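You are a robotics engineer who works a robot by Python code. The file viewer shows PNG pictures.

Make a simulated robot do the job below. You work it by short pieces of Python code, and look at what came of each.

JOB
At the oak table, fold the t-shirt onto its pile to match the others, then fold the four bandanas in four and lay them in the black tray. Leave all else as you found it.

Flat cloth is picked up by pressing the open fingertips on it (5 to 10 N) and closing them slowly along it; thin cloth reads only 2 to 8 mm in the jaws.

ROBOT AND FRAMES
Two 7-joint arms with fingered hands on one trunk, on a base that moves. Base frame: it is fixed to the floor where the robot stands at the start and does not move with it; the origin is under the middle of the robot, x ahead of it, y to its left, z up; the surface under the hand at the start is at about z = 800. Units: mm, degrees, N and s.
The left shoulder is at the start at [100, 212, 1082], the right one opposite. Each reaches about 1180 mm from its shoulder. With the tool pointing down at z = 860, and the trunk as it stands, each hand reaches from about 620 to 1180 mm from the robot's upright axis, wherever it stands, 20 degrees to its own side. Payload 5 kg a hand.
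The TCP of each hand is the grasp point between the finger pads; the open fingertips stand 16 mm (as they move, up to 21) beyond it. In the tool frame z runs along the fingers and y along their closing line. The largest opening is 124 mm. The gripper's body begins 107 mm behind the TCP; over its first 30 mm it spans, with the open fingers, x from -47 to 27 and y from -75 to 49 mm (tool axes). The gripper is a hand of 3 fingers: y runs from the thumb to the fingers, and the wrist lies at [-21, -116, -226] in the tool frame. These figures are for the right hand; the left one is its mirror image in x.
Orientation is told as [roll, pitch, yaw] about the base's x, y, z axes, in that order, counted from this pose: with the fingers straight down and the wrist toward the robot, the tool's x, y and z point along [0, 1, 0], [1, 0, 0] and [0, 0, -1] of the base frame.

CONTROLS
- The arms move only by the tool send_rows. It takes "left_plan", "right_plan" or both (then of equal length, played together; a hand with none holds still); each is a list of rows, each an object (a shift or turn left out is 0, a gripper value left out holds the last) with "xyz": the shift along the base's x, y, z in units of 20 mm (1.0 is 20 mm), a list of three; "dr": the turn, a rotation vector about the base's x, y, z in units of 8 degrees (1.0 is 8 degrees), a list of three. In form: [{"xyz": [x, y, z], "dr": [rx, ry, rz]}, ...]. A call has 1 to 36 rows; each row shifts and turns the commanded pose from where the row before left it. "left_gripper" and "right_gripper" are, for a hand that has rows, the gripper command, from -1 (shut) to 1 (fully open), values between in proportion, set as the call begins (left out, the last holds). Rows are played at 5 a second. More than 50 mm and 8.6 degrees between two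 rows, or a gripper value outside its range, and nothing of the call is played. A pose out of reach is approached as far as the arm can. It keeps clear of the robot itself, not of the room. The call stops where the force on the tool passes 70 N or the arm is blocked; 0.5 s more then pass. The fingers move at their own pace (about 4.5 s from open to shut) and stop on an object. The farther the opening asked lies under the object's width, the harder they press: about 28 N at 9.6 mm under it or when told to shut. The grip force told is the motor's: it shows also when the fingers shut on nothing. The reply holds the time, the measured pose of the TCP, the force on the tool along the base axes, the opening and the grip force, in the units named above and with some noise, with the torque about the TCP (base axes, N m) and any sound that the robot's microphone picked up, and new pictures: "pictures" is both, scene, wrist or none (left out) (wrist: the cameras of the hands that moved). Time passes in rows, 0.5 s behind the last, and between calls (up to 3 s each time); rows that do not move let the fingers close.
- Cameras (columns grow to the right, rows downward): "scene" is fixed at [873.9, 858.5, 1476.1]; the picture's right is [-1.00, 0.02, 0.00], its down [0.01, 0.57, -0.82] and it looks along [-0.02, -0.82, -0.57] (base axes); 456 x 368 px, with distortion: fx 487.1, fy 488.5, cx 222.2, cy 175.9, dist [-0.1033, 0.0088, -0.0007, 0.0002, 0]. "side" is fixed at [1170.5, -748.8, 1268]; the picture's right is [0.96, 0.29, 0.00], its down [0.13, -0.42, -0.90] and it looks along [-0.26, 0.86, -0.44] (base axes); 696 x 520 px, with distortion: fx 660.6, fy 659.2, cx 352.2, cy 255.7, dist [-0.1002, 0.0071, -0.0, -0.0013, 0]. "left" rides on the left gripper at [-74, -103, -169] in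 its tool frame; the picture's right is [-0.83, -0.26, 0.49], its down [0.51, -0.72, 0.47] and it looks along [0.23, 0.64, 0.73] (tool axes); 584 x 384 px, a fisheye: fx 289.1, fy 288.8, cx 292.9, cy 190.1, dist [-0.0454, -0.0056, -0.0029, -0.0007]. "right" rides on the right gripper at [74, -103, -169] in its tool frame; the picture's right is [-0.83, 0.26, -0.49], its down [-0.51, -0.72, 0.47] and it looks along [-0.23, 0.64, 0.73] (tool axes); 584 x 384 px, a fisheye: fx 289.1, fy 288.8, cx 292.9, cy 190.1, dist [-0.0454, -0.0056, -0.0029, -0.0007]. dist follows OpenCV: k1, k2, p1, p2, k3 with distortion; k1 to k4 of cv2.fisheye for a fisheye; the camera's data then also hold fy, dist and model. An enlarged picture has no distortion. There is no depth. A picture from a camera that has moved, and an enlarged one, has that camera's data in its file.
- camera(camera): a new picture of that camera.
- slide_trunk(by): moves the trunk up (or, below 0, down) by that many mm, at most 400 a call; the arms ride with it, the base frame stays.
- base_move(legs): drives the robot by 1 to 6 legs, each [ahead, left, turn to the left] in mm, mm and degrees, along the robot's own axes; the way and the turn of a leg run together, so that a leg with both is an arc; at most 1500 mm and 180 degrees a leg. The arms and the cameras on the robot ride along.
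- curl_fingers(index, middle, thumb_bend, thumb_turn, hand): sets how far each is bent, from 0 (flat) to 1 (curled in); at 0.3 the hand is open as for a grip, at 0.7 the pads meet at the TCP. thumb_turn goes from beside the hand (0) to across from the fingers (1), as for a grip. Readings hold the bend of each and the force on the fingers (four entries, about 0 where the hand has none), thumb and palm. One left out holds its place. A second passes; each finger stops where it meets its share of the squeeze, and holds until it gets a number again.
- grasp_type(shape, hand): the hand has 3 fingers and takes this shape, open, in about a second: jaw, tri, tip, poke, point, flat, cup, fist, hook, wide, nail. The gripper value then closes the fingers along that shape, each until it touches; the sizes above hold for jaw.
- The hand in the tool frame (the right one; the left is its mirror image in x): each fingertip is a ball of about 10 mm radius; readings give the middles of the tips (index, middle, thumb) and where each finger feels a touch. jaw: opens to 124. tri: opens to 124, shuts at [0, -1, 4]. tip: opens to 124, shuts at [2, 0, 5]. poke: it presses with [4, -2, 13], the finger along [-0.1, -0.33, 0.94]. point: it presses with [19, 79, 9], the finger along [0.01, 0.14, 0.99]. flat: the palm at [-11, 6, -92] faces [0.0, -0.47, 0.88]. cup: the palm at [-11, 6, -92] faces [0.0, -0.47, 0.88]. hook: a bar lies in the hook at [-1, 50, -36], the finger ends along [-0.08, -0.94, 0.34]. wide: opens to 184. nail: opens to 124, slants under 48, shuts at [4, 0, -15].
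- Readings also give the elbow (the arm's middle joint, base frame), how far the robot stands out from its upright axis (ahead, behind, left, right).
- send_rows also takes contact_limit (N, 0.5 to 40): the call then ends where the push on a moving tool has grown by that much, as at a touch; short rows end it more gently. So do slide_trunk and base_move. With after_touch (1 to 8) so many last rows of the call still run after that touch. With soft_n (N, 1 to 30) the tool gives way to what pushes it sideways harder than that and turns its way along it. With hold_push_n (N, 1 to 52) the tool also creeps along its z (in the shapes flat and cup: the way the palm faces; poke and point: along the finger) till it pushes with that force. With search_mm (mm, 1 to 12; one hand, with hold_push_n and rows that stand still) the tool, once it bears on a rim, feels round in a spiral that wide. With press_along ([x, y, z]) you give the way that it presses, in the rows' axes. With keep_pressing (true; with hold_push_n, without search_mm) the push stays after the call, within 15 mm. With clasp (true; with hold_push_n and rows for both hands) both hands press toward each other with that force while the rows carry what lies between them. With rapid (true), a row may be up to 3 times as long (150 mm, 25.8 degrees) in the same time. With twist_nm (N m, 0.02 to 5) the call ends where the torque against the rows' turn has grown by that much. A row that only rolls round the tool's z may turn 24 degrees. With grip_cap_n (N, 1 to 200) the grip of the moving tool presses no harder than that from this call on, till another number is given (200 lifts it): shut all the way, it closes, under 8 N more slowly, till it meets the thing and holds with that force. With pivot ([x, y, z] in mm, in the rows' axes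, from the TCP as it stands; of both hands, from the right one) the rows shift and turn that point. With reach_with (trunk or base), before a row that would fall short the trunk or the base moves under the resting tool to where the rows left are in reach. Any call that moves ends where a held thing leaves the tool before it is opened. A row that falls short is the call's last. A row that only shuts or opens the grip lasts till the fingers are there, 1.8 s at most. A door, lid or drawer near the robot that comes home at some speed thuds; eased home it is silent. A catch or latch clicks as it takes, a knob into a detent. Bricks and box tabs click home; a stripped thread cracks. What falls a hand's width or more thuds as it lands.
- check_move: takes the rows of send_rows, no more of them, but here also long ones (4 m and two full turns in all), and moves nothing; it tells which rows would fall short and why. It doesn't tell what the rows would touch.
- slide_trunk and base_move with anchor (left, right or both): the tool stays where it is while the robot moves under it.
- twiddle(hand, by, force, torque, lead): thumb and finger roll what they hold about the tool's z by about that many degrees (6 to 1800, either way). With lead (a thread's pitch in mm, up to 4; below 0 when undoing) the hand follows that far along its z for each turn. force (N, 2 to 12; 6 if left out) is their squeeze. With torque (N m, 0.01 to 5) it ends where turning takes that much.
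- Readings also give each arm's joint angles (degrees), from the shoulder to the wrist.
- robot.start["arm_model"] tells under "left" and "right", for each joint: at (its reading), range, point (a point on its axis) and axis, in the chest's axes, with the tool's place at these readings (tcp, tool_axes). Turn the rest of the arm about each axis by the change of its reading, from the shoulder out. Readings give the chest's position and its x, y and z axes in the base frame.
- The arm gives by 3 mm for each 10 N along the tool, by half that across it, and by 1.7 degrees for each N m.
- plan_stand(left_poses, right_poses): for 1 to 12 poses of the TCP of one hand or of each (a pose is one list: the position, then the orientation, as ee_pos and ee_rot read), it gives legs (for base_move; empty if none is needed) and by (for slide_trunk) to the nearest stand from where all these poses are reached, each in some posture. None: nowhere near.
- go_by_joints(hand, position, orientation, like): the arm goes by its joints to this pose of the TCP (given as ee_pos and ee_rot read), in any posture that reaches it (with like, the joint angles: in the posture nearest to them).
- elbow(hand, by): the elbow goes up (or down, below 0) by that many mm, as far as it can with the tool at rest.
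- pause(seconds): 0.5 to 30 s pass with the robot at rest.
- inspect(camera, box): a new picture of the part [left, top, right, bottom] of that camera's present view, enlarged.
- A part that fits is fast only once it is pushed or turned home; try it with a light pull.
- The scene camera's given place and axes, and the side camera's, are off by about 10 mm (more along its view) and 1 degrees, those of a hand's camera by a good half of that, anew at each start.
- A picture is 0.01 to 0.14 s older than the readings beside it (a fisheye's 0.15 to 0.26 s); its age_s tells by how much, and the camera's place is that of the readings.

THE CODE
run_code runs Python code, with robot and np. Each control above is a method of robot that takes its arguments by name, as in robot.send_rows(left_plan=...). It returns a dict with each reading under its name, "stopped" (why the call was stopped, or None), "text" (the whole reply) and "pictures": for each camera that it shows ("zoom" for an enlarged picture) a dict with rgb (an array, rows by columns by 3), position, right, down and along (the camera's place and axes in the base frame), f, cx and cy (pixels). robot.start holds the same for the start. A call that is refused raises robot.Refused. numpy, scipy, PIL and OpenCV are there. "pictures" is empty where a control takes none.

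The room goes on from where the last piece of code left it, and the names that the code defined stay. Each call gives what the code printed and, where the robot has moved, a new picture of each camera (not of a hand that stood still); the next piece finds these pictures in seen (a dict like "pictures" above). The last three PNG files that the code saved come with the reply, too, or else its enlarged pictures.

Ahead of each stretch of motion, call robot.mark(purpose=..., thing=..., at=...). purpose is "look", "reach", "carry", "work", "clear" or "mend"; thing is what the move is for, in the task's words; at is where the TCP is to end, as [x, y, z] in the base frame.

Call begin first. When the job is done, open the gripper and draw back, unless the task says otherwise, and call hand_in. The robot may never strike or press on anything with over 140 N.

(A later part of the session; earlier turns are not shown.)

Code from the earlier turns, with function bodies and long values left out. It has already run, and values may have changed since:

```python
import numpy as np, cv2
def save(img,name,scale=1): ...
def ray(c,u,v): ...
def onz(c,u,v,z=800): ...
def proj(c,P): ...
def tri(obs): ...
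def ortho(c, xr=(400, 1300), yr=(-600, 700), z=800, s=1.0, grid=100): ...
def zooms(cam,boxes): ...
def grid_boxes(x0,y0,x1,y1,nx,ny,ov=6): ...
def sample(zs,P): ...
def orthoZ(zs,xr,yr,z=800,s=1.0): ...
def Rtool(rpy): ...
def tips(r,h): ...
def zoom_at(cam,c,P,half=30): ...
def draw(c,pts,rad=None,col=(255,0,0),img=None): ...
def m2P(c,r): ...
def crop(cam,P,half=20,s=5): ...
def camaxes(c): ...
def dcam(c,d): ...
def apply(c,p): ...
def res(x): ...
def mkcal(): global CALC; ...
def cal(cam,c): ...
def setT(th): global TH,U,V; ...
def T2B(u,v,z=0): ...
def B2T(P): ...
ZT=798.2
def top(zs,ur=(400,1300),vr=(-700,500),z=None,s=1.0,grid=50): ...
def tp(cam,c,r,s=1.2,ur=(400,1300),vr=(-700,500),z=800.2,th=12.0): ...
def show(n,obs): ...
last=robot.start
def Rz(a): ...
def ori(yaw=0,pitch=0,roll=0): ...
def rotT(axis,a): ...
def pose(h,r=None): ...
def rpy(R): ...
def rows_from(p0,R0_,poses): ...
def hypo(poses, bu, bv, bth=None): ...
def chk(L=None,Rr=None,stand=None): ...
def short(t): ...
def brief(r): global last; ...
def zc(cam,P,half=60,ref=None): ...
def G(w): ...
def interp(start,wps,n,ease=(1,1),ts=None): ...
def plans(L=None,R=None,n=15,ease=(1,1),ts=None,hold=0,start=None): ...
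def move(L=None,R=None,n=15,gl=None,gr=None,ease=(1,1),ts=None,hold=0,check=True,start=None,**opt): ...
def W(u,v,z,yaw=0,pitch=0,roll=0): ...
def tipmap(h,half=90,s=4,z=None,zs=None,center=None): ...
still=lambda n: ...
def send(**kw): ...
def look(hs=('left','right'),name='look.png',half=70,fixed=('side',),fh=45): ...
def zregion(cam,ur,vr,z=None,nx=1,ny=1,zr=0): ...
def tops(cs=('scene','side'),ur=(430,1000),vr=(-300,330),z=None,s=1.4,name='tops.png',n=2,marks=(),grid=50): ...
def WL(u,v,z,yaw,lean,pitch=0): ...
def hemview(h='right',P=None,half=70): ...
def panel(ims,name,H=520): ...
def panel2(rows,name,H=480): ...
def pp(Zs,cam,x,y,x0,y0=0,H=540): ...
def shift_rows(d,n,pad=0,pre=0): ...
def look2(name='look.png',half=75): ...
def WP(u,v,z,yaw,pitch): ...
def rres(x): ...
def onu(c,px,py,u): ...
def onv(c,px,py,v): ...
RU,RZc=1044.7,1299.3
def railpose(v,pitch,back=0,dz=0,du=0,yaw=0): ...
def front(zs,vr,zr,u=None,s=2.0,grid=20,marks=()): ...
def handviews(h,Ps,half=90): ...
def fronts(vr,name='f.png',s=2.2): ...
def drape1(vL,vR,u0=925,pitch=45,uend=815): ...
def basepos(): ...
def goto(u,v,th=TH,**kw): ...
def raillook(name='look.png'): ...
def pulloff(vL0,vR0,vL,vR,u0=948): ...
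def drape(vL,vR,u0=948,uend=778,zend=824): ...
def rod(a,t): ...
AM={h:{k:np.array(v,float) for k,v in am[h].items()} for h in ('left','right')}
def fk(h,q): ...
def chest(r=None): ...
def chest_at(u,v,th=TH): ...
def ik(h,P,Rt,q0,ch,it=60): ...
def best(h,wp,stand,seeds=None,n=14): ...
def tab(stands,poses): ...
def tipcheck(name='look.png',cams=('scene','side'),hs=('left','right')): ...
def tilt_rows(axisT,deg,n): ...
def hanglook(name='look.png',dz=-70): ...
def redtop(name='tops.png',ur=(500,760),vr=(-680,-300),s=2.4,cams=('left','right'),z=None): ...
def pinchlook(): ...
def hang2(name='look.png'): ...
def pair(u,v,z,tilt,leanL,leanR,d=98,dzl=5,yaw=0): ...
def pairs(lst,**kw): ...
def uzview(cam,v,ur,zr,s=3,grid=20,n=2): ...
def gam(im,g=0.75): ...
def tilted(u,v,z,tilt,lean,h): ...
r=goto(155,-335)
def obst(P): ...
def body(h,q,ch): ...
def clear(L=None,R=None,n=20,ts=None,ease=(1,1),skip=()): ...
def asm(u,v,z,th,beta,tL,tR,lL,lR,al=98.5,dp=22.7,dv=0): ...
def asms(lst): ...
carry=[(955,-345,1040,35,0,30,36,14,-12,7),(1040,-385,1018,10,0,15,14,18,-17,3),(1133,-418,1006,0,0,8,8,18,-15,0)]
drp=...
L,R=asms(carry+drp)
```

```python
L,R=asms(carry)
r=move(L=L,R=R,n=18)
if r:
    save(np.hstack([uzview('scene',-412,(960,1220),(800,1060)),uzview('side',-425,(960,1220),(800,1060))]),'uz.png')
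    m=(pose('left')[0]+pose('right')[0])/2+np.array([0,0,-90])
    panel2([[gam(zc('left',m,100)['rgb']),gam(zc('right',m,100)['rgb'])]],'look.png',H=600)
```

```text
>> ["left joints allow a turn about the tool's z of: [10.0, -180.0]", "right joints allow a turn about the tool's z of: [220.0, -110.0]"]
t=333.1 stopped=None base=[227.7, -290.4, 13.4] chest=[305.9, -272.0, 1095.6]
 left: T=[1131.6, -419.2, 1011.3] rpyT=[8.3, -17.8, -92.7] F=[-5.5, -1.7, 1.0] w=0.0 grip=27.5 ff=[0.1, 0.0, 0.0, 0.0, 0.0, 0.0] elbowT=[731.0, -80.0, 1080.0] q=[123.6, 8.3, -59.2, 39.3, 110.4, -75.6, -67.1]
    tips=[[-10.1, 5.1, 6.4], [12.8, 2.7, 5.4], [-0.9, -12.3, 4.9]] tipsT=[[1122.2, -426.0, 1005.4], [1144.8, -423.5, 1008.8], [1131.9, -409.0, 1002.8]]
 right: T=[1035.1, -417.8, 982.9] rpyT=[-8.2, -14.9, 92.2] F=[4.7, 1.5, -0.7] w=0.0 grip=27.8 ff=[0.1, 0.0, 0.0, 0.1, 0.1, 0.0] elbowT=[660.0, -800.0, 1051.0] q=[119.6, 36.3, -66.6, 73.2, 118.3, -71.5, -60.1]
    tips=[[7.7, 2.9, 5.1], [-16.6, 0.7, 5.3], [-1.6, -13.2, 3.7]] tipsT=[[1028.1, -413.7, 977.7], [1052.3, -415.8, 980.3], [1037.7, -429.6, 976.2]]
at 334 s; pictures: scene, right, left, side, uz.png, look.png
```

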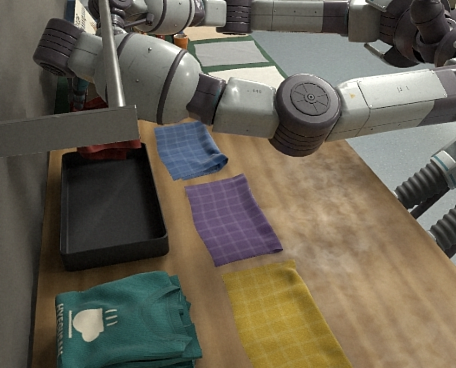

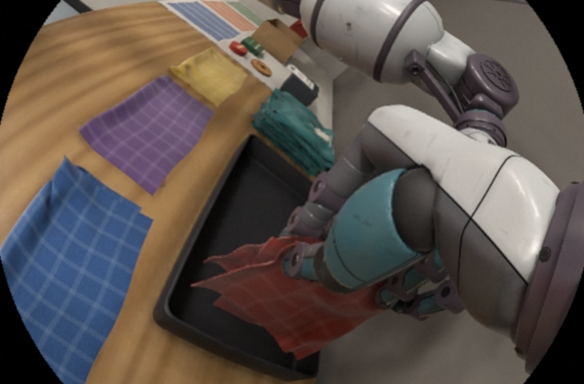

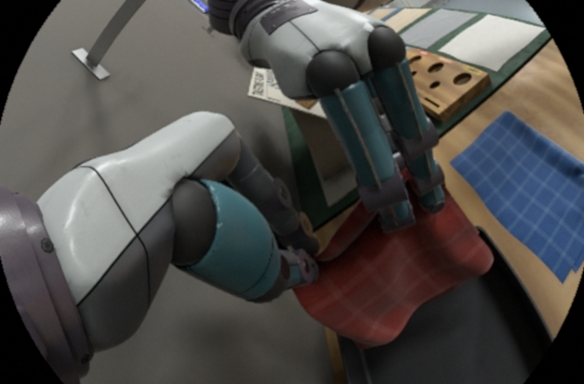

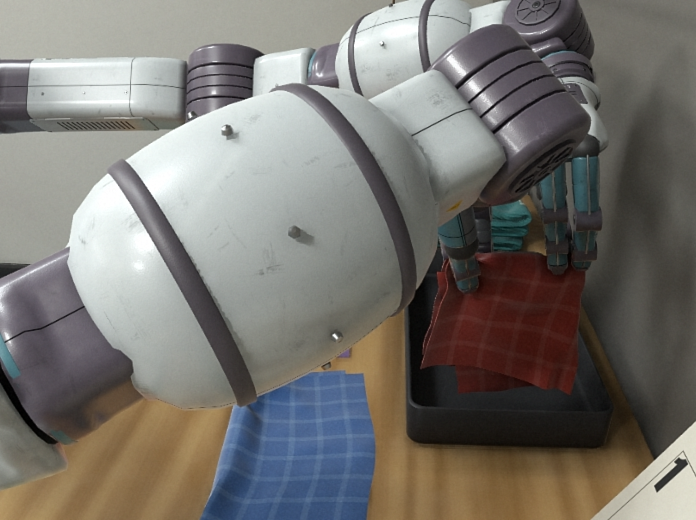

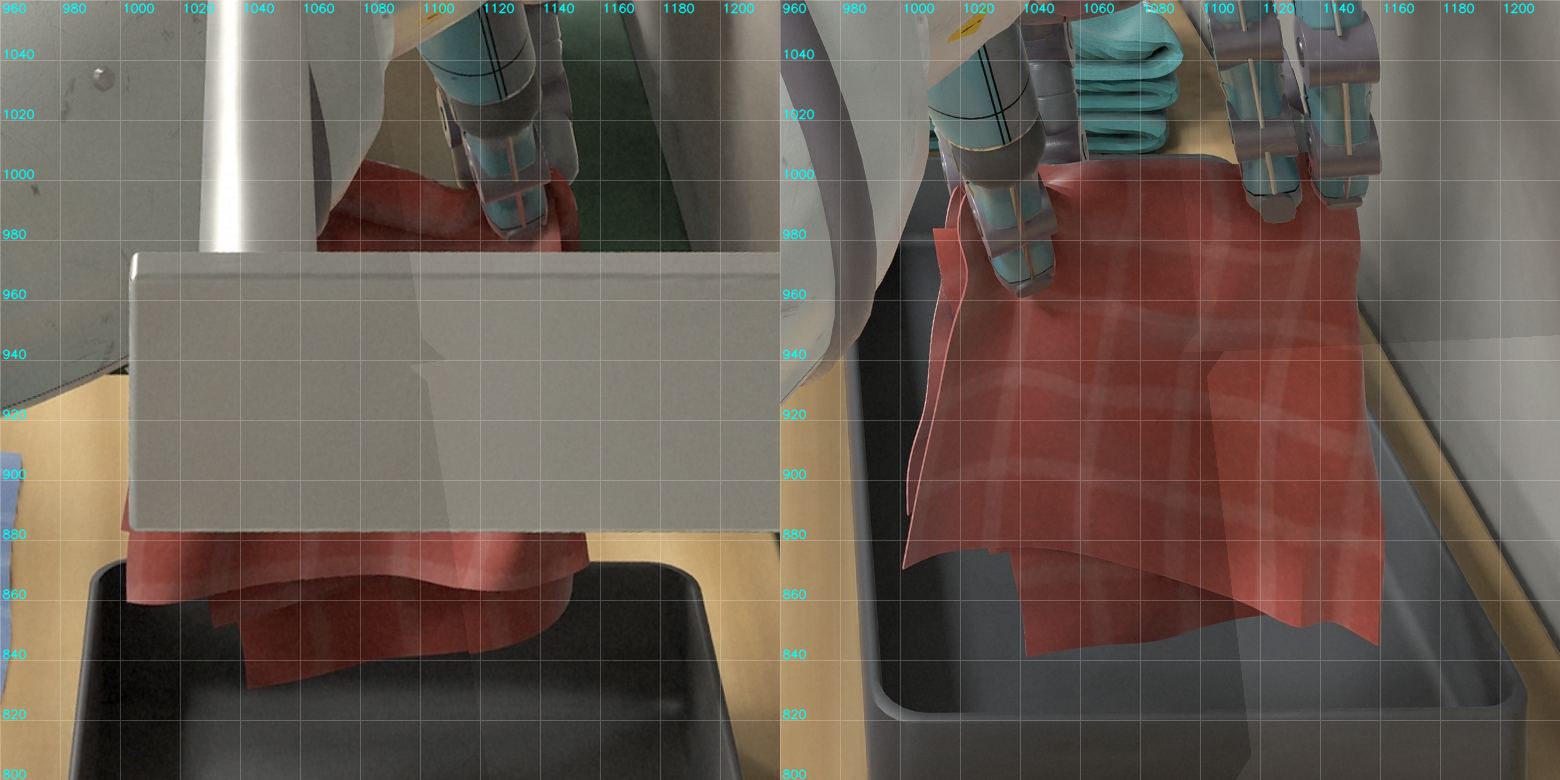

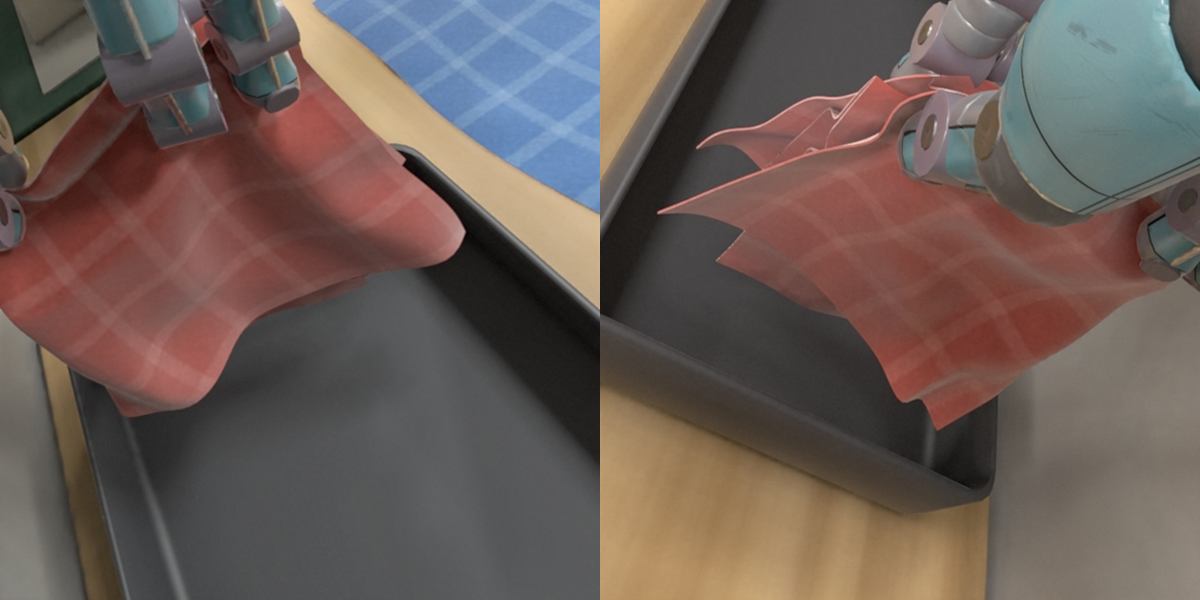

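```python
drp=[(1146,-425,986,0,0,8,8,18,-8),(1148,-419,967,0,4,8,8,19,0),(1148,-397,941,0,14,8,8,22,9),(1148,-360,908,0,32,7,7,26,19),(1148,-313,864,0,52,6,6,30,27),(1148,-273,830,0,80,5,5,33,30)]
o=[asm(*a,al=93.5) for a in drp]; L=[x[0] for x in o]; R=[x[1] for x in o]
clear(L,R,n=22)
robot.mark(purpose='carry',thing='red bandana',at=[float(a) for a in L[-1][0]])
r=move(L=L,R=R,n=22)
if r:
    redtop(ur=(960,1220),vr=(-480,-200),s=2.4,cams=('left','right','side'),z=806)
```

```text
left err 0.0 margin 20 {'rail': (51, 'fore', 0), 'wall': (37, 'wrist', 21), 'table': (23, 'thumb', 21), 'tray': (18, 'fing', 21), 'pile': (40, 'fore', 21)} q [112.0, 12.0, -50.0, 22.0, 121.0, -84.0, -93.0]
right err 0.0 margin 33 {'rail': (65, 'wrist', 2), 'table': (11, 'fing', 21), 'tray': (40, 'fing', 17), 'sign': (69, 'fore', 0)} q [127.0, 10.0, -91.0, 58.0, 92.0, -81.0, -42.0]
>> ["left joints allow a turn about the tool's z of: [0.0, -90.0]", "right joints allow a turn about the tool's z of: [90.0, -40.0]"]
t=338.5 stopped=None base=[227.7, -290.4, 13.4] chest=[305.9, -272.1, 1095.6]
 left: T=[1148.2, -273.6, 836.2] rpyT=[5.9, -33.0, -92.9] F=[-4.7, -3.1, 3.8] w=0.0 grip=27.9 ff=[0.1, 0.0, 0.0, 0.1, 0.1, 0.0] elbowT=[715.0, -42.0, 984.0] q=[111.3, 12.5, -48.5, 23.4, 119.5, -83.5, -92.6]
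    tips=[[-10.1, 5.1, 6.4], [12.8, 2.7, 5.4], [-0.9, -12.3, 4.9]] tipsT=[[1138.4, -281.5, 832.8], [1161.2, -278.8, 834.3], [1148.2, -266.0, 825.3]]
 right: T=[1053.2, -295.0, 827.0] rpyT=[-5.5, 29.9, 87.4] F=[3.8, 2.0, -1.6] w=0.0 grip=27.8 ff=[0.0, 0.1, 0.0, 0.1, 0.0, 0.1] elbowT=[733.0, -589.0, 1083.0] q=[126.2, 9.8, -90.2, 57.7, 91.2, -81.4, -42.3]
    tips=[[7.7, 2.9, 5.1], [-18.4, 1.7, 5.3], [-1.6, -13.2, 3.7]] tipsT=[[1046.0, -295.0, 820.5], [1072.0, -296.1, 823.1], [1054.6, -308.3, 830.5]]
at 339 s; pictures: scene, right, left, side
```

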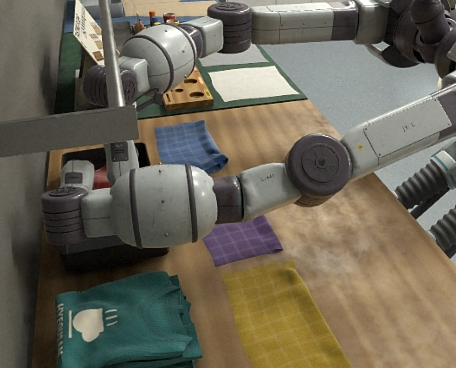

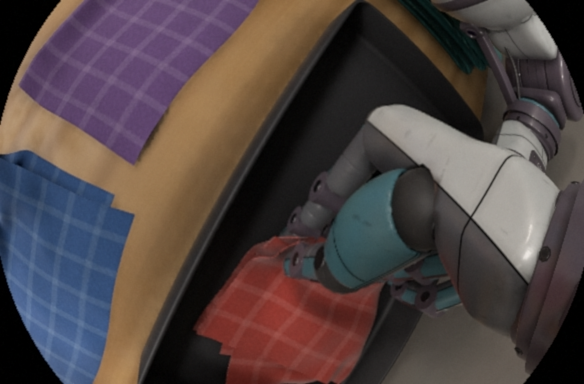

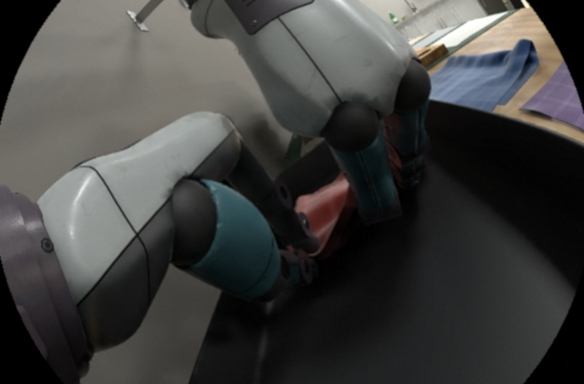

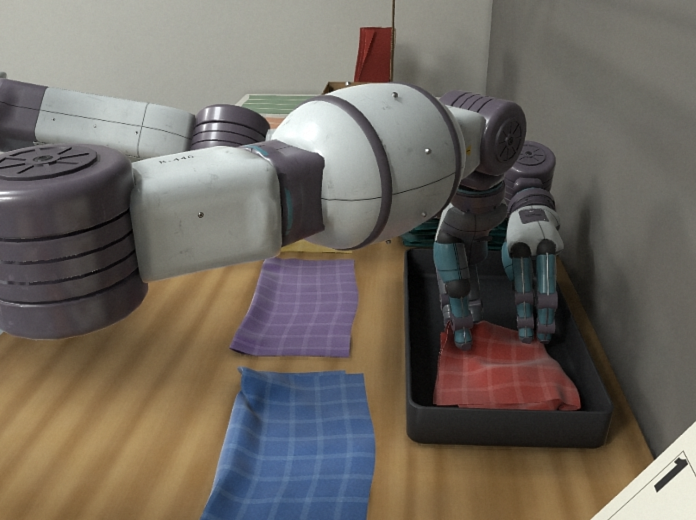

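View /workdir/runs/start0/tops.png

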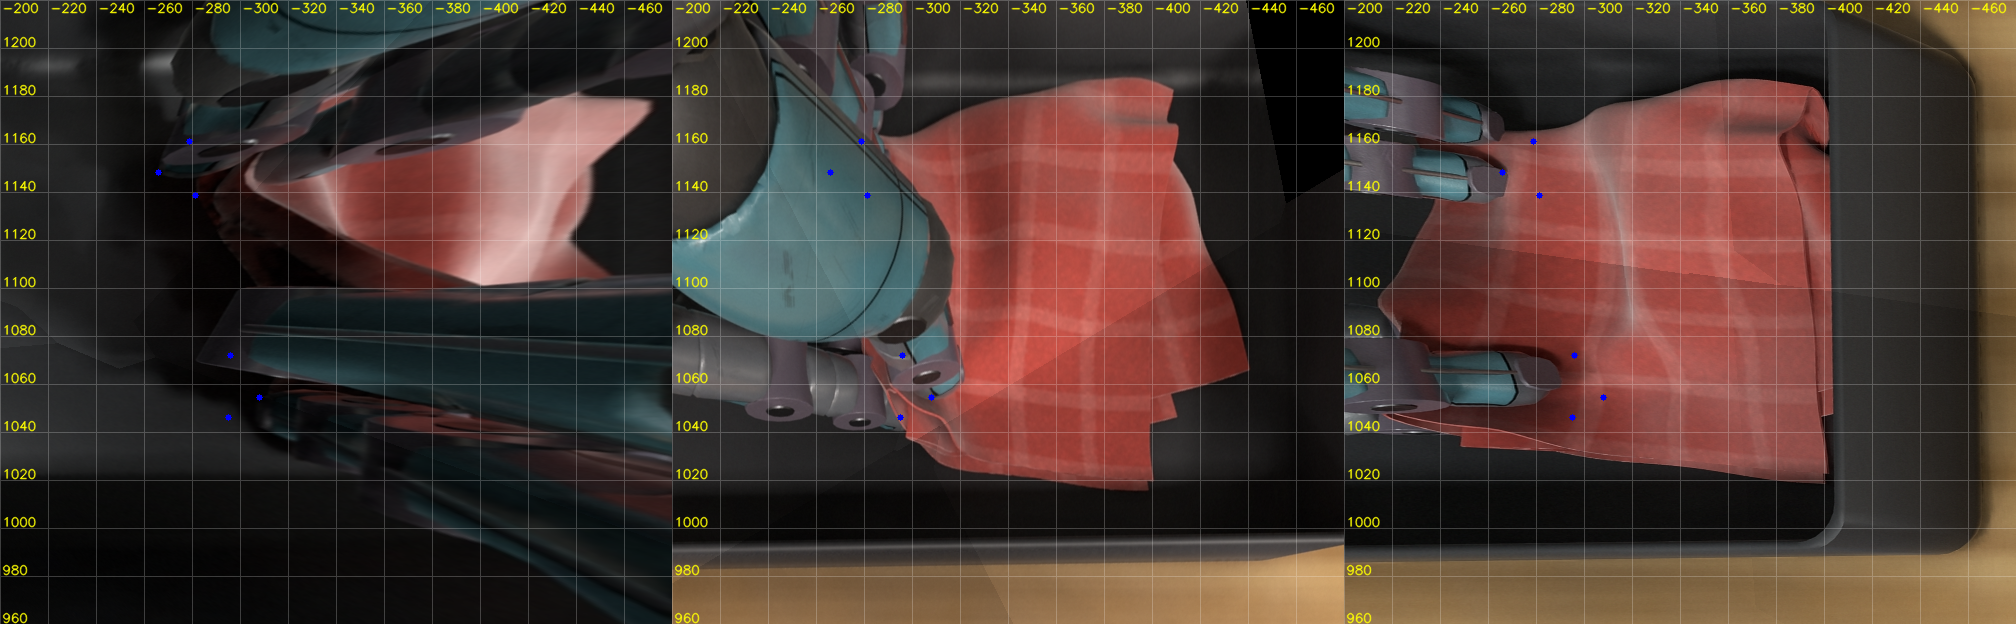

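```python
a=gam(zc('right',T2B(1070,-370,808),100)['rgb']); b=gam(zc('side',T2B(1095,-350,815),95)['rgb']); c_=gam(zc('left',pose('left')[0],60)['rgb'],0.6); d=gam(zc('right',T2B(1100,-80,880),110)['rgb'])
panel2([[a,b],[c_,d]],'look.png',H=620)
print(last['left_torque'],last['right_torque'])
```

```text
[0.19, -0.01, 0.2] [0.05, 0.1, 0.07]
at 339 s; pictures: look.png
```

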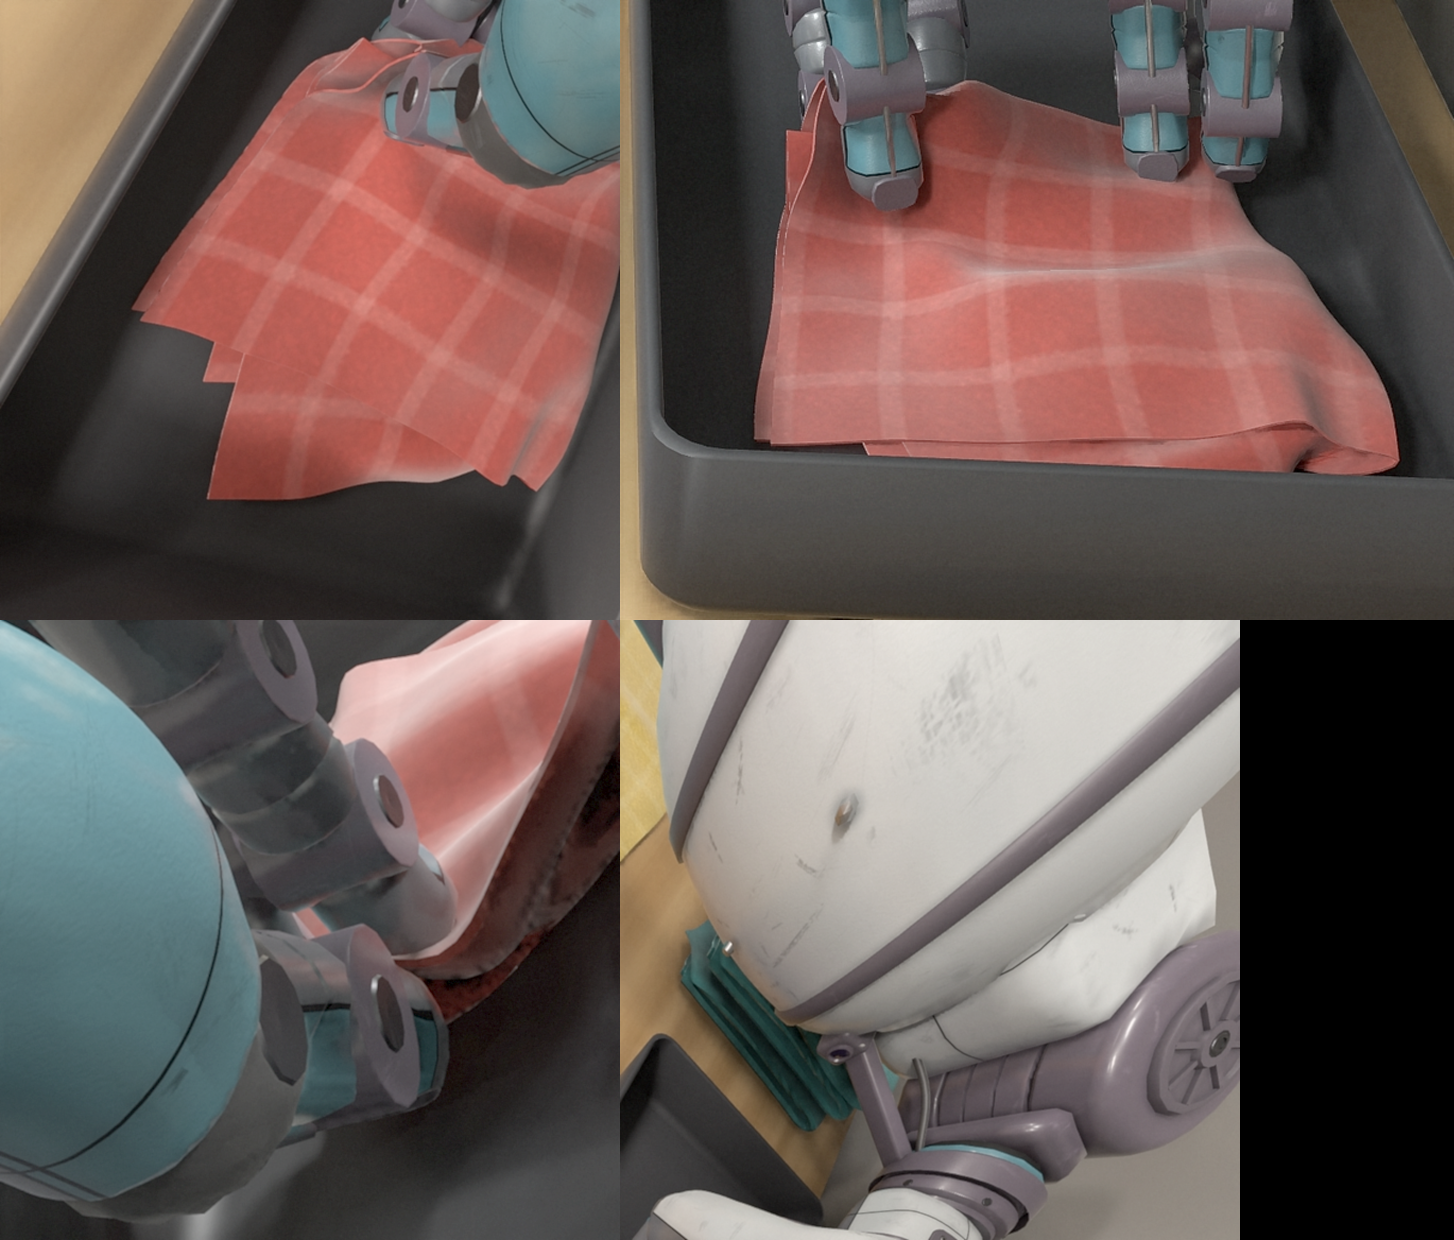

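```python
pL=B2T(pose('left')[0]); pR=B2T(pose('right')[0])
L=[tilted(1143,-256,838,5,33,'left')]; R=[tilted(1052,-275,829,5,32,'right')]
clear(L,R,n=4)
r=move(L=L,R=R,n=4)
L=[tilted(1143,-254,843,5,33,'left'),tilted(1141,-236,874,5,30,'left'),W(1110,-290,905,-70,12),W(1058,-378,872,-44,2)]
R=[tilted(1052,-273,834,5,32,'right'),tilted(1052,-254,866,5,29,'right'),tilted(1020,-320,915,8,8,'right'),W(890,-590,930,70,12)]
ts=[0.17,0.34,0.62,1.0]
clear(L,R,n=26,ts=ts,ease=(0,1))
print(short(robot.check_move(**plans(L,R,26,(0,1),ts))['text']))
```

```text
left err 0.0 margin 22 {'wall': (38, 'wrist', 0), 'table': (24, 'thumb', 0), 'tray': (19, 'fing', 0), 'pile': (32, 'fore', 3)} q [111.0, 14.0, -48.0, 26.0, 120.0, -84.0, -92.0]
right err 0.0 margin 30 {'table': (12, 'fing', 0), 'tray': (38, 'fing', 3)} q [127.0, 7.0, -91.0, 55.0, 90.0, -82.0, -41.0]
>> ["left joints allow a turn about the tool's z of: [0.0, -90.0]", "right joints allow a turn about the tool's z of: [90.0, -30.0]"]
t=339.8 stopped=None base=[227.8, -290.5, 13.4] chest=[306.0, -272.3, 1095.7]
 left: T=[1143.7, -255.0, 837.5] rpyT=[6.5, -32.9, -93.7] F=[-2.0, -1.6, 2.3] w=0.0 grip=27.9 ff=[0.0, 0.0, 0.0, 0.0, 0.1, 0.1] elbowT=[711.0, -26.0, 979.0] q=[110.5, 14.4, -47.9, 25.7, 119.3, -84.2, -92.5]
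    tips=[[-10.1, 5.1, 6.4], [12.8, 2.7, 5.4], [-0.9, -12.3, 4.9]] tipsT=[[1133.9, -262.7, 834.0], [1156.8, -260.2, 835.7], [1143.9, -247.3, 826.6]]
 right: T=[1052.6, -275.7, 828.5] rpyT=[-6.3, 31.7, 86.8] F=[1.9, 1.1, -1.1] w=0.0 grip=28.0 ff=[0.0, 0.0, 0.0, 0.0, 0.0, 0.0] elbowT=[734.0, -565.0, 1089.0] q=[127.1, 7.0, -91.9, 55.9, 91.0, -81.6, -41.2]
    tips=[[7.7, 2.9, 5.1], [-17.9, 0.9, 6.2], [-1.6, -13.2, 3.7]] tipsT=[[1045.5, -275.9, 821.9], [1071.0, -278.1, 824.5], [1053.9, -288.8, 832.5]]
left err 0.0 margin 24 {'wall': (41, 'wrist', 0), 'table': (26, 'thumb', 0), 'tray': (24, 'fing', 0), 'pile': (31, 'fore', 0)} q [118.0, 25.0, -76.0, 81.0, 74.0, -61.0, 11.0]
right err 0.0 margin 29 {'rail': (85, 'wrist', 11), 'table': (13, 'fing', 0), 'tray': (37, 'fing', 4)} q [113.0, 66.0, -68.0, 102.0, 116.0, -61.0, -40.0]
every row is in reach
at 340 s; pictures: scene, right, left, side
```

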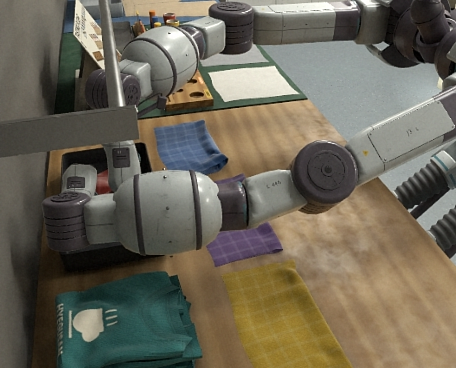

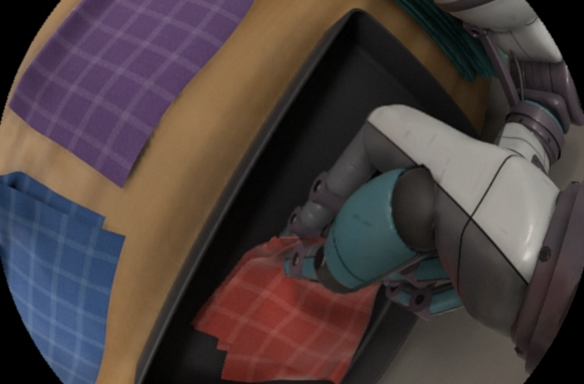

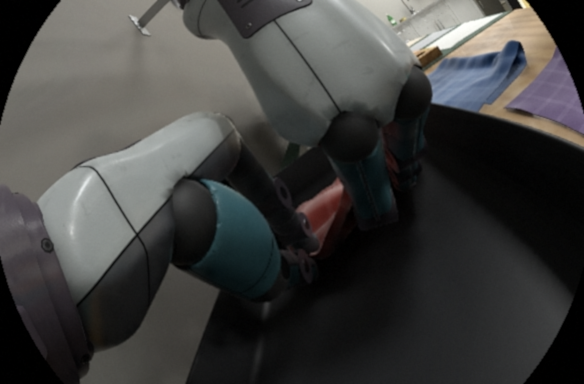

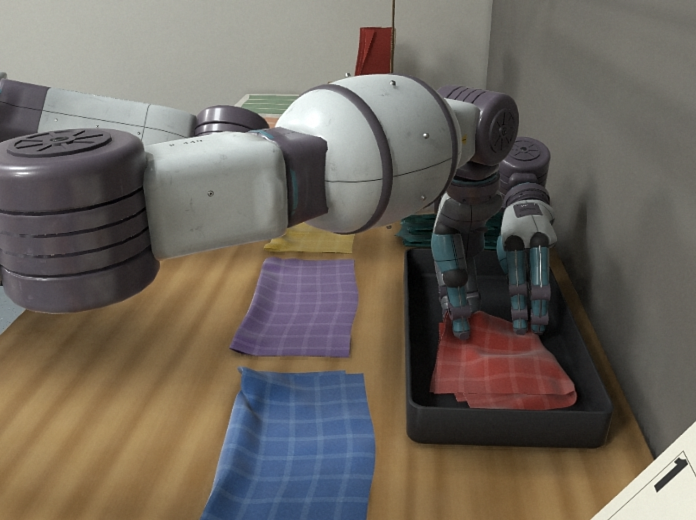

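```python
R[-1]=W(830,-650,950,55,12); R[-2]=tilted(1010,-345,925,8,4,'right')
L[-1]=W(1056,-372,875,-44,2)
robot.mark(purpose='clear',thing='red bandana',at=[float(a) for a in L[-1][0]])
r=move(L=L,R=R,n=28,ts=[0.16,0.31,0.56,1.0],ease=(0,1),gl=39,gr=39)
if r:
    redtop(ur=(960,1220),vr=(-480,-200),s=2.6,cams=('left','right','side'),z=806)
    panel2([[gam(zc('side',T2B(1095,-330,815),95)['rgb']),gam(zc('left',T2B(1075,-370,808),100)['rgb'])]],'look.png',H=620)
```

```text
>> ["left joints allow a turn about the tool's z of: [90.0, -160.0]", "right joints allow a turn about the tool's z of: [170.0, -160.0]"]
t=346.1 stopped=None base=[227.8, -290.5, 13.4] chest=[305.8, -272.3, 1096.9]
 left: T=[1055.8, -371.6, 875.1] rpyT=[-0.5, -1.9, -44.0] F=[-0.4, 0.0, 0.0] w=40.0 grip=0.0 ff=[0.0, 0.0, 0.1, 0.0, 0.0, 0.0] elbowT=[693.0, 62.0, 1044.0] q=[119.9, 26.4, -78.8, 81.2, 76.6, -59.0, 11.1]
    tips=[[-8.1, 29.4, 5.2], [14.5, 29.7, 4.8], [0.0, -30.8, 3.5]] tipsT=[[1071.4, -398.0, 870.9], [1087.3, -381.9, 871.2], [1033.7, -350.3, 870.6]]
 right: T=[829.5, -650.2, 949.9] rpyT=[0.0, -11.7, 55.0] F=[0.2, -0.3, 0.2] w=38.4 grip=0.0 ff=[0.0, 0.0, 0.1, 0.0, 0.1, 0.0] elbowT=[377.0, -1009.0, 1072.0] q=[113.4, 79.5, -67.9, 113.9, 110.8, -54.4, -25.3]
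    tips=[[8.9, 28.6, 4.8], [-14.4, 29.3, 5.9], [-0.6, -29.7, 4.3]] tipsT=[[838.8, -621.3, 951.0], [858.4, -634.0, 950.1], [813.8, -673.6, 939.7]]
at 346 s; pictures: scene, right, left, side, look.png
```

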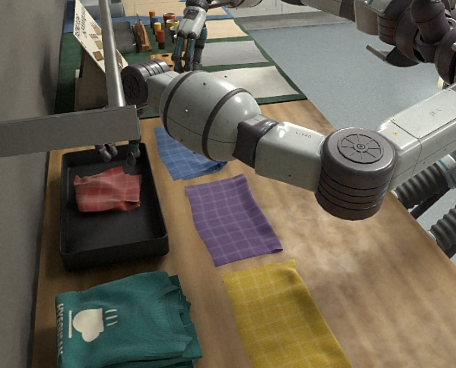

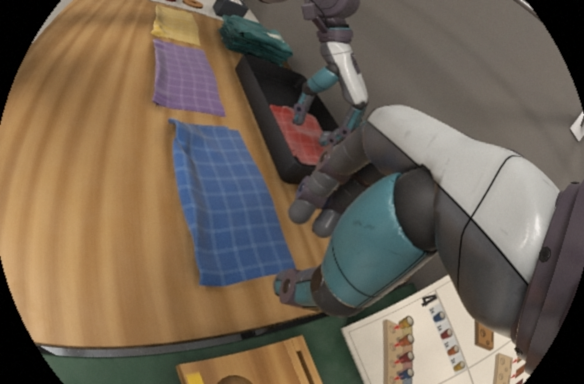

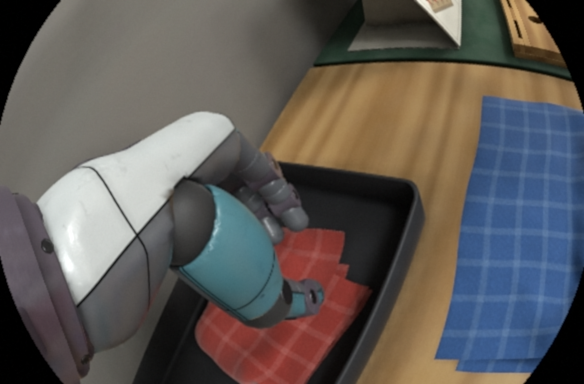

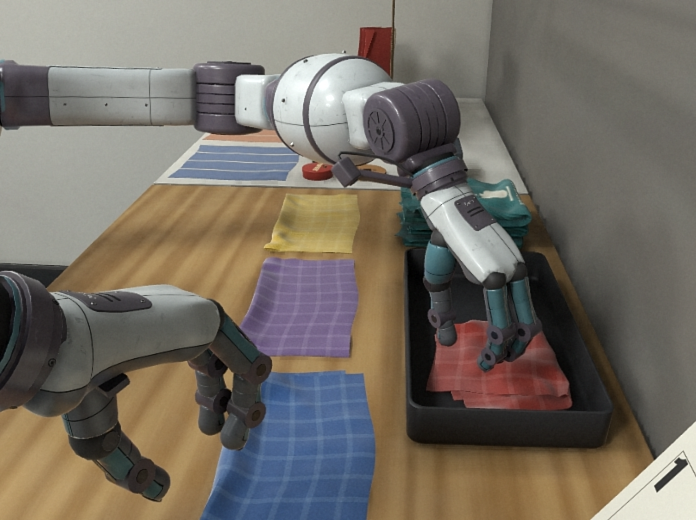

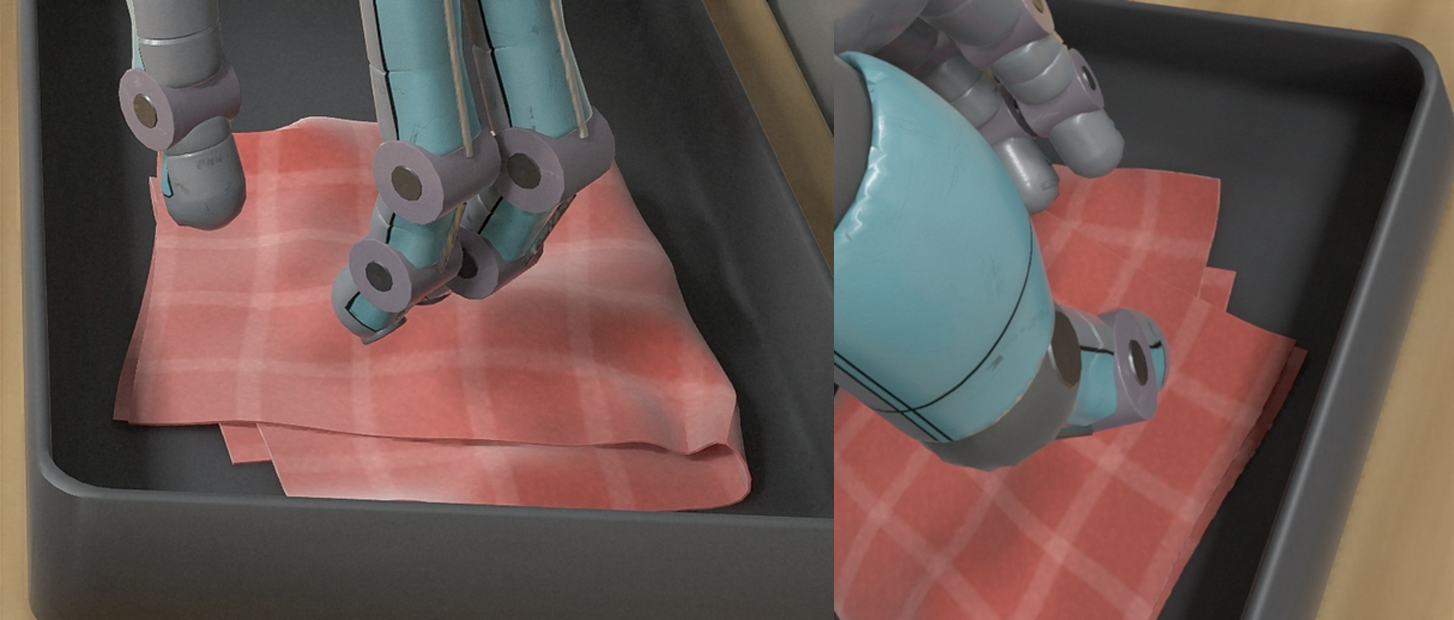

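View /workdir/runs/start0/tops.png

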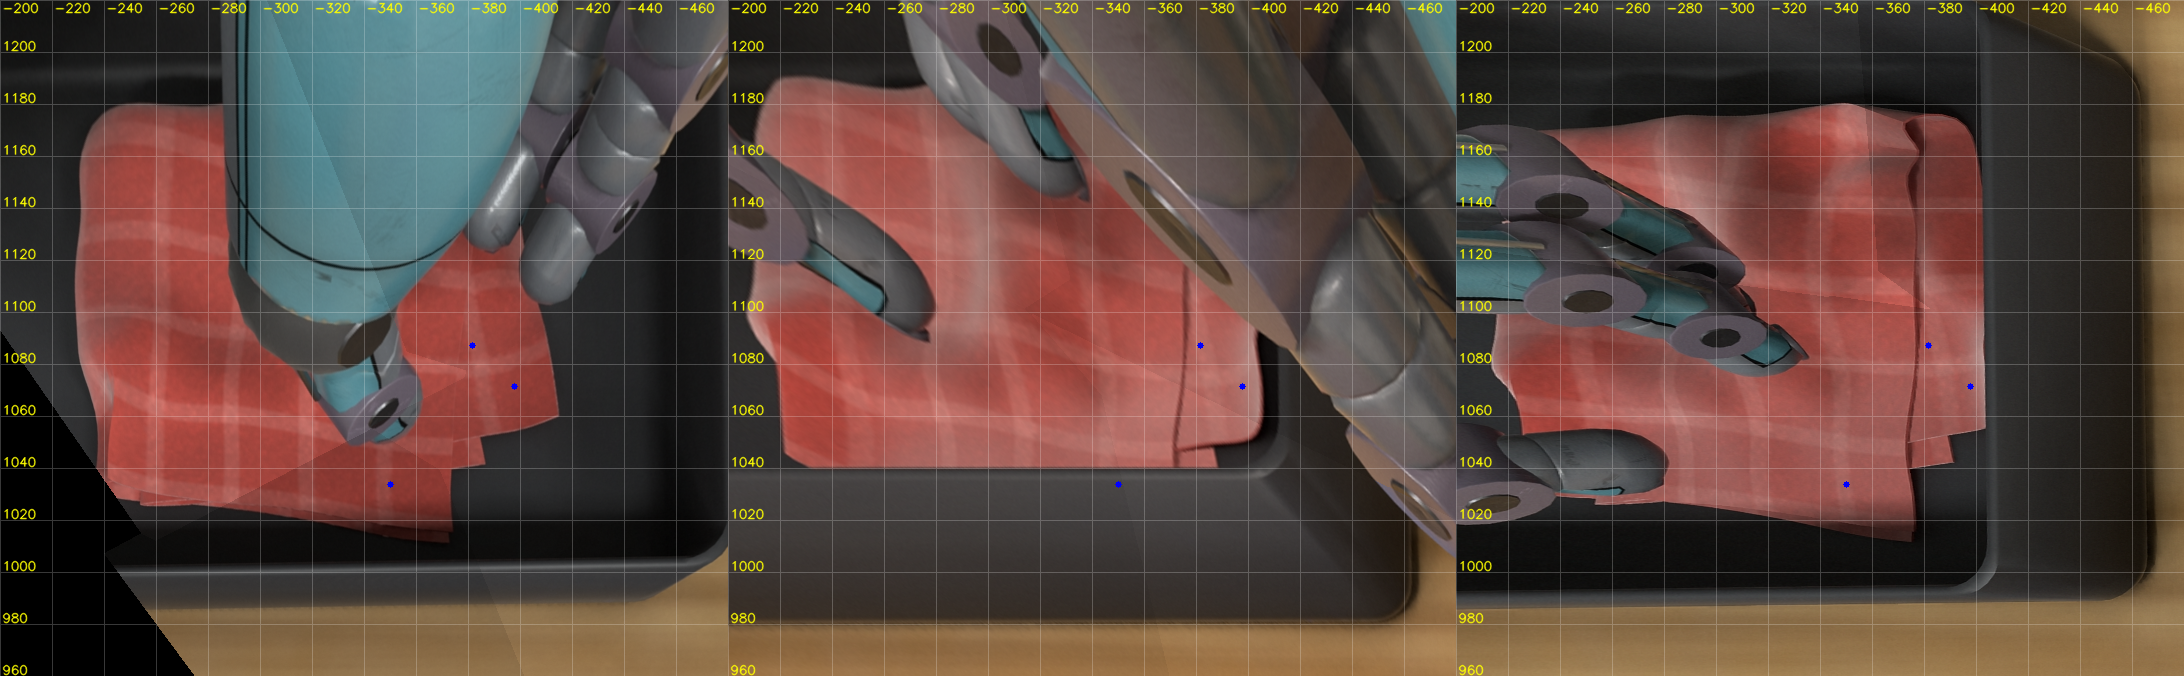

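```python
robot.mark(purpose='mend',thing='red bandana',at=[float(a) for a in T2B(1050,-380,826)])
L=[W(1050.5,-379,850,-37,1,-11),W(1050,-380,831,-36,1,-12)]
clear(L+[W(1050,-380,824,-36,1,-12)],None,n=10)
kw=plans(L,None,8,hold=4)
r=send(**kw,hold_push_n=6,press_along=[0,0,-1])
panel2([[gam(zc('side',pose('left')[0],50)['rgb']),gam(zc('left',pose('left')[0],60)['rgb']),gam(zc('scene',pose('left')[0],28)['rgb'])]],'look.png',H=560)
```

```text
left err 0.0 margin 47 {'table': (22, 'fing', 9), 'tray': (13, 'thumb', 9)} q [121.0, 24.0, -86.0, 87.0, 56.0, -62.0, 29.0]
t=349.0 stopped=None base=[227.8, -290.4, 13.4] chest=[305.3, -272.2, 1096.9]
 left: T=[1051.0, -379.8, 827.4] rpyT=[12.1, -1.4, -35.9] F=[0.8, 1.0, 6.3] w=40.0 grip=0.0 ff=[6.5, 0.0, 0.0, 0.0, 0.0, 0.1] elbowT=[700.0, 44.0, 1037.0] q=[119.7, 24.1, -85.0, 86.9, 55.5, -63.0, 28.8]
    tips=[[-8.9, 29.4, 4.7], [14.5, 29.7, 4.8], [-0.1, -29.8, 2.6]] tipsT=[[1070.4, -403.4, 821.7], [1084.0, -385.0, 826.5], [1027.2, -362.0, 824.1]]
 right: T=[829.4, -650.2, 950.3] rpyT=[0.0, -11.6, 55.0] F=[0.2, -0.4, 0.3] w=38.4 grip=0.0 ff=[0.1, 0.0, 0.1, 0.0, 0.0, 0.0] elbowT=[377.0, -1009.0, 1072.0] q=[113.5, 79.5, -67.9, 113.9, 110.8, -54.5, -25.3]
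    tips=[[8.9, 28.6, 4.8], [-14.4, 29.3, 5.9], [-0.6, -29.7, 4.3]] tipsT=[[838.7, -621.3, 951.3], [858.3, -633.9, 950.4], [813.7, -673.6, 940.1]]
at 349 s; pictures: scene, left, side, look.png
```

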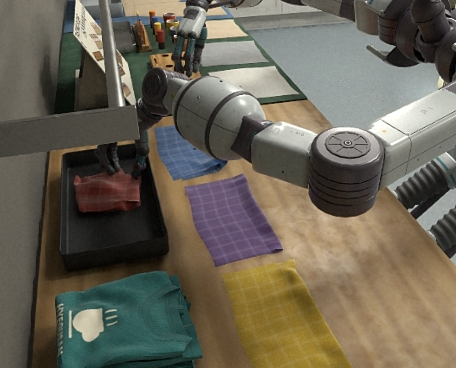

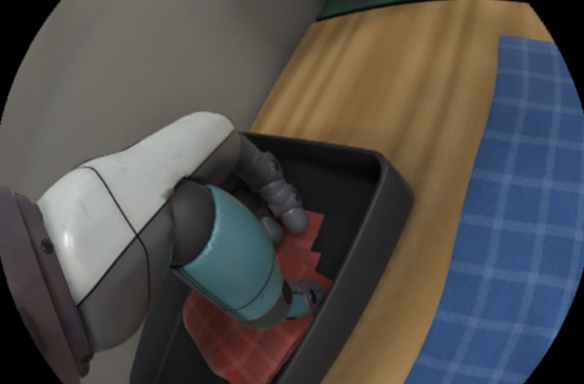

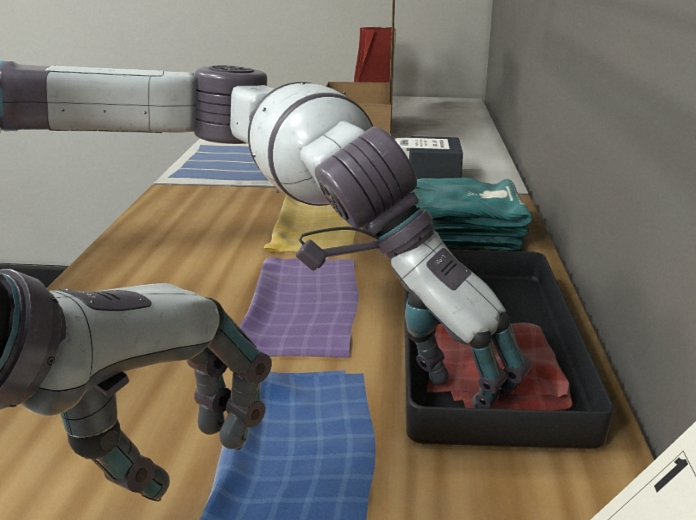

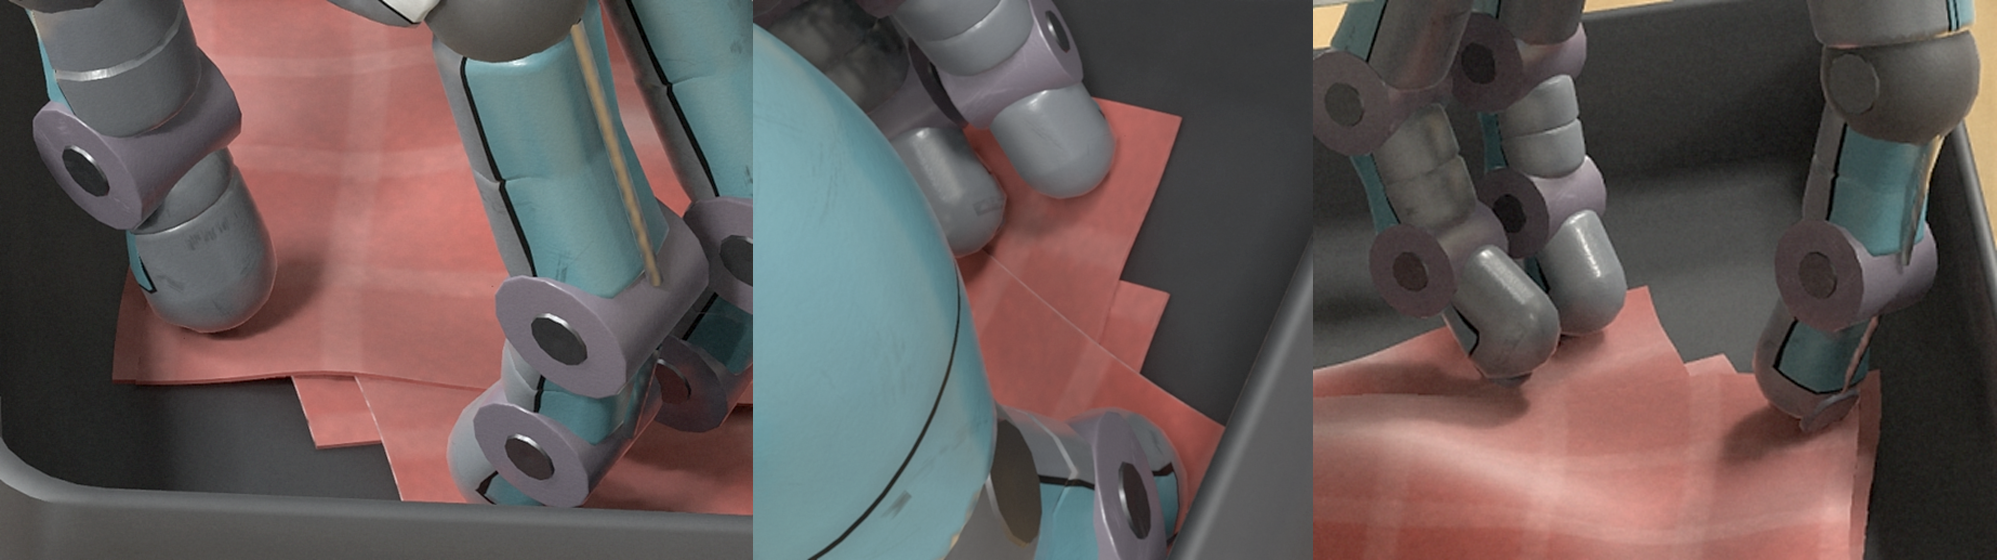

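```python
z0=pose('left')[0][2]
kw=plans([W(1051,-379.8,z0-0.8,-36,3.6,-12)],None,1,hold=2)
r=send(**kw,hold_push_n=6,press_along=[0,0,-1])
z0=pose('left')[0][2]
kw=plans([W(1046.6,-386,z0,-42,4.8,-12)],None,4,ease=(0,0),hold=1)
r=send(**kw,left_gripper=G(20),hold_push_n=6,press_along=[0,0,-1])
panel2([[gam(zc('side',T2B(1080,-360,812),80)['rgb']),gam(zc('left',pose('left')[0],70)['rgb']),gam(zc('scene',T2B(1080,-340,812),36)['rgb'])]],'look.png',H=560)
```

```text
t=350.1 stopped=None base=[227.8, -290.4, 13.4] chest=[304.9, -272.2, 1097.3]
 left: T=[1049.9, -380.6, 828.2] rpyT=[12.3, -2.9, -36.9] F=[-0.2, -0.2, 6.6] w=38.1 grip=0.1 ff=[0.0, 0.0, 0.1, 0.1, 6.4, 0.0] elbowT=[698.0, 49.0, 1034.0] q=[119.3, 24.8, -84.8, 88.1, 54.3, -61.6, 28.9]
    tips=[[-8.7, 28.7, 4.9], [14.5, 29.7, 4.8], [0.7, -30.3, 3.5]] tipsT=[[1068.6, -404.0, 823.0], [1082.8, -386.3, 828.1], [1026.7, -361.4, 823.4]]
 right: T=[829.2, -650.3, 950.3] rpyT=[0.0, -11.6, 55.0] F=[0.2, -0.3, 0.2] w=38.4 grip=0.1 ff=[0.0, 0.0, 0.1, 0.1, 0.0, 0.1] elbowT=[377.0, -1009.0, 1072.0] q=[113.5, 79.5, -67.9, 113.9, 110.8, -54.5, -25.3]
    tips=[[8.9, 28.6, 4.8], [-14.4, 29.3, 5.9], [-0.6, -29.7, 4.3]] tipsT=[[838.6, -621.5, 951.3], [858.2, -634.1, 950.4], [813.5, -673.8, 940.1]]
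t=351.6 stopped=None base=[227.8, -290.5, 13.4] chest=[305.0, -272.4, 1097.3]
 left: T=[1046.6, -386.3, 827.3] rpyT=[12.0, -4.8, -42.8] F=[0.8, -0.9, 4.7] w=18.9 grip=0.0 ff=[0.1, 0.0, 0.0, 0.0, 4.1, 0.0] elbowT=[693.0, 59.0, 1028.0] q=[118.4, 26.1, -84.1, 89.0, 56.3, -57.1, 23.1]
    tips=[[-9.1, 20.5, 5.1], [15.3, 18.6, 5.2], [0.8, -16.2, 1.4]] tipsT=[[1056.7, -406.3, 822.2], [1071.2, -387.2, 827.0], [1035.5, -374.6, 824.7]]
 right: T=[829.2, -650.6, 950.4] rpyT=[0.0, -11.6, 55.0] F=[0.1, -0.4, 0.3] w=38.4 grip=0.3 ff=[0.0, 0.0, 0.1, 0.0, 0.1, 0.1] elbowT=[377.0, -1009.0, 1072.0] q=[113.5, 79.5, -67.9, 113.9, 110.8, -54.5, -25.3]
    tips=[[8.9, 28.6, 4.8], [-14.4, 29.3, 5.9], [-0.6, -29.7, 4.3]] tipsT=[[838.5, -621.8, 951.4], [858.1, -634.4, 950.5], [813.5, -674.1, 940.2]]
at 352 s; pictures: scene, left, side, look.png
```

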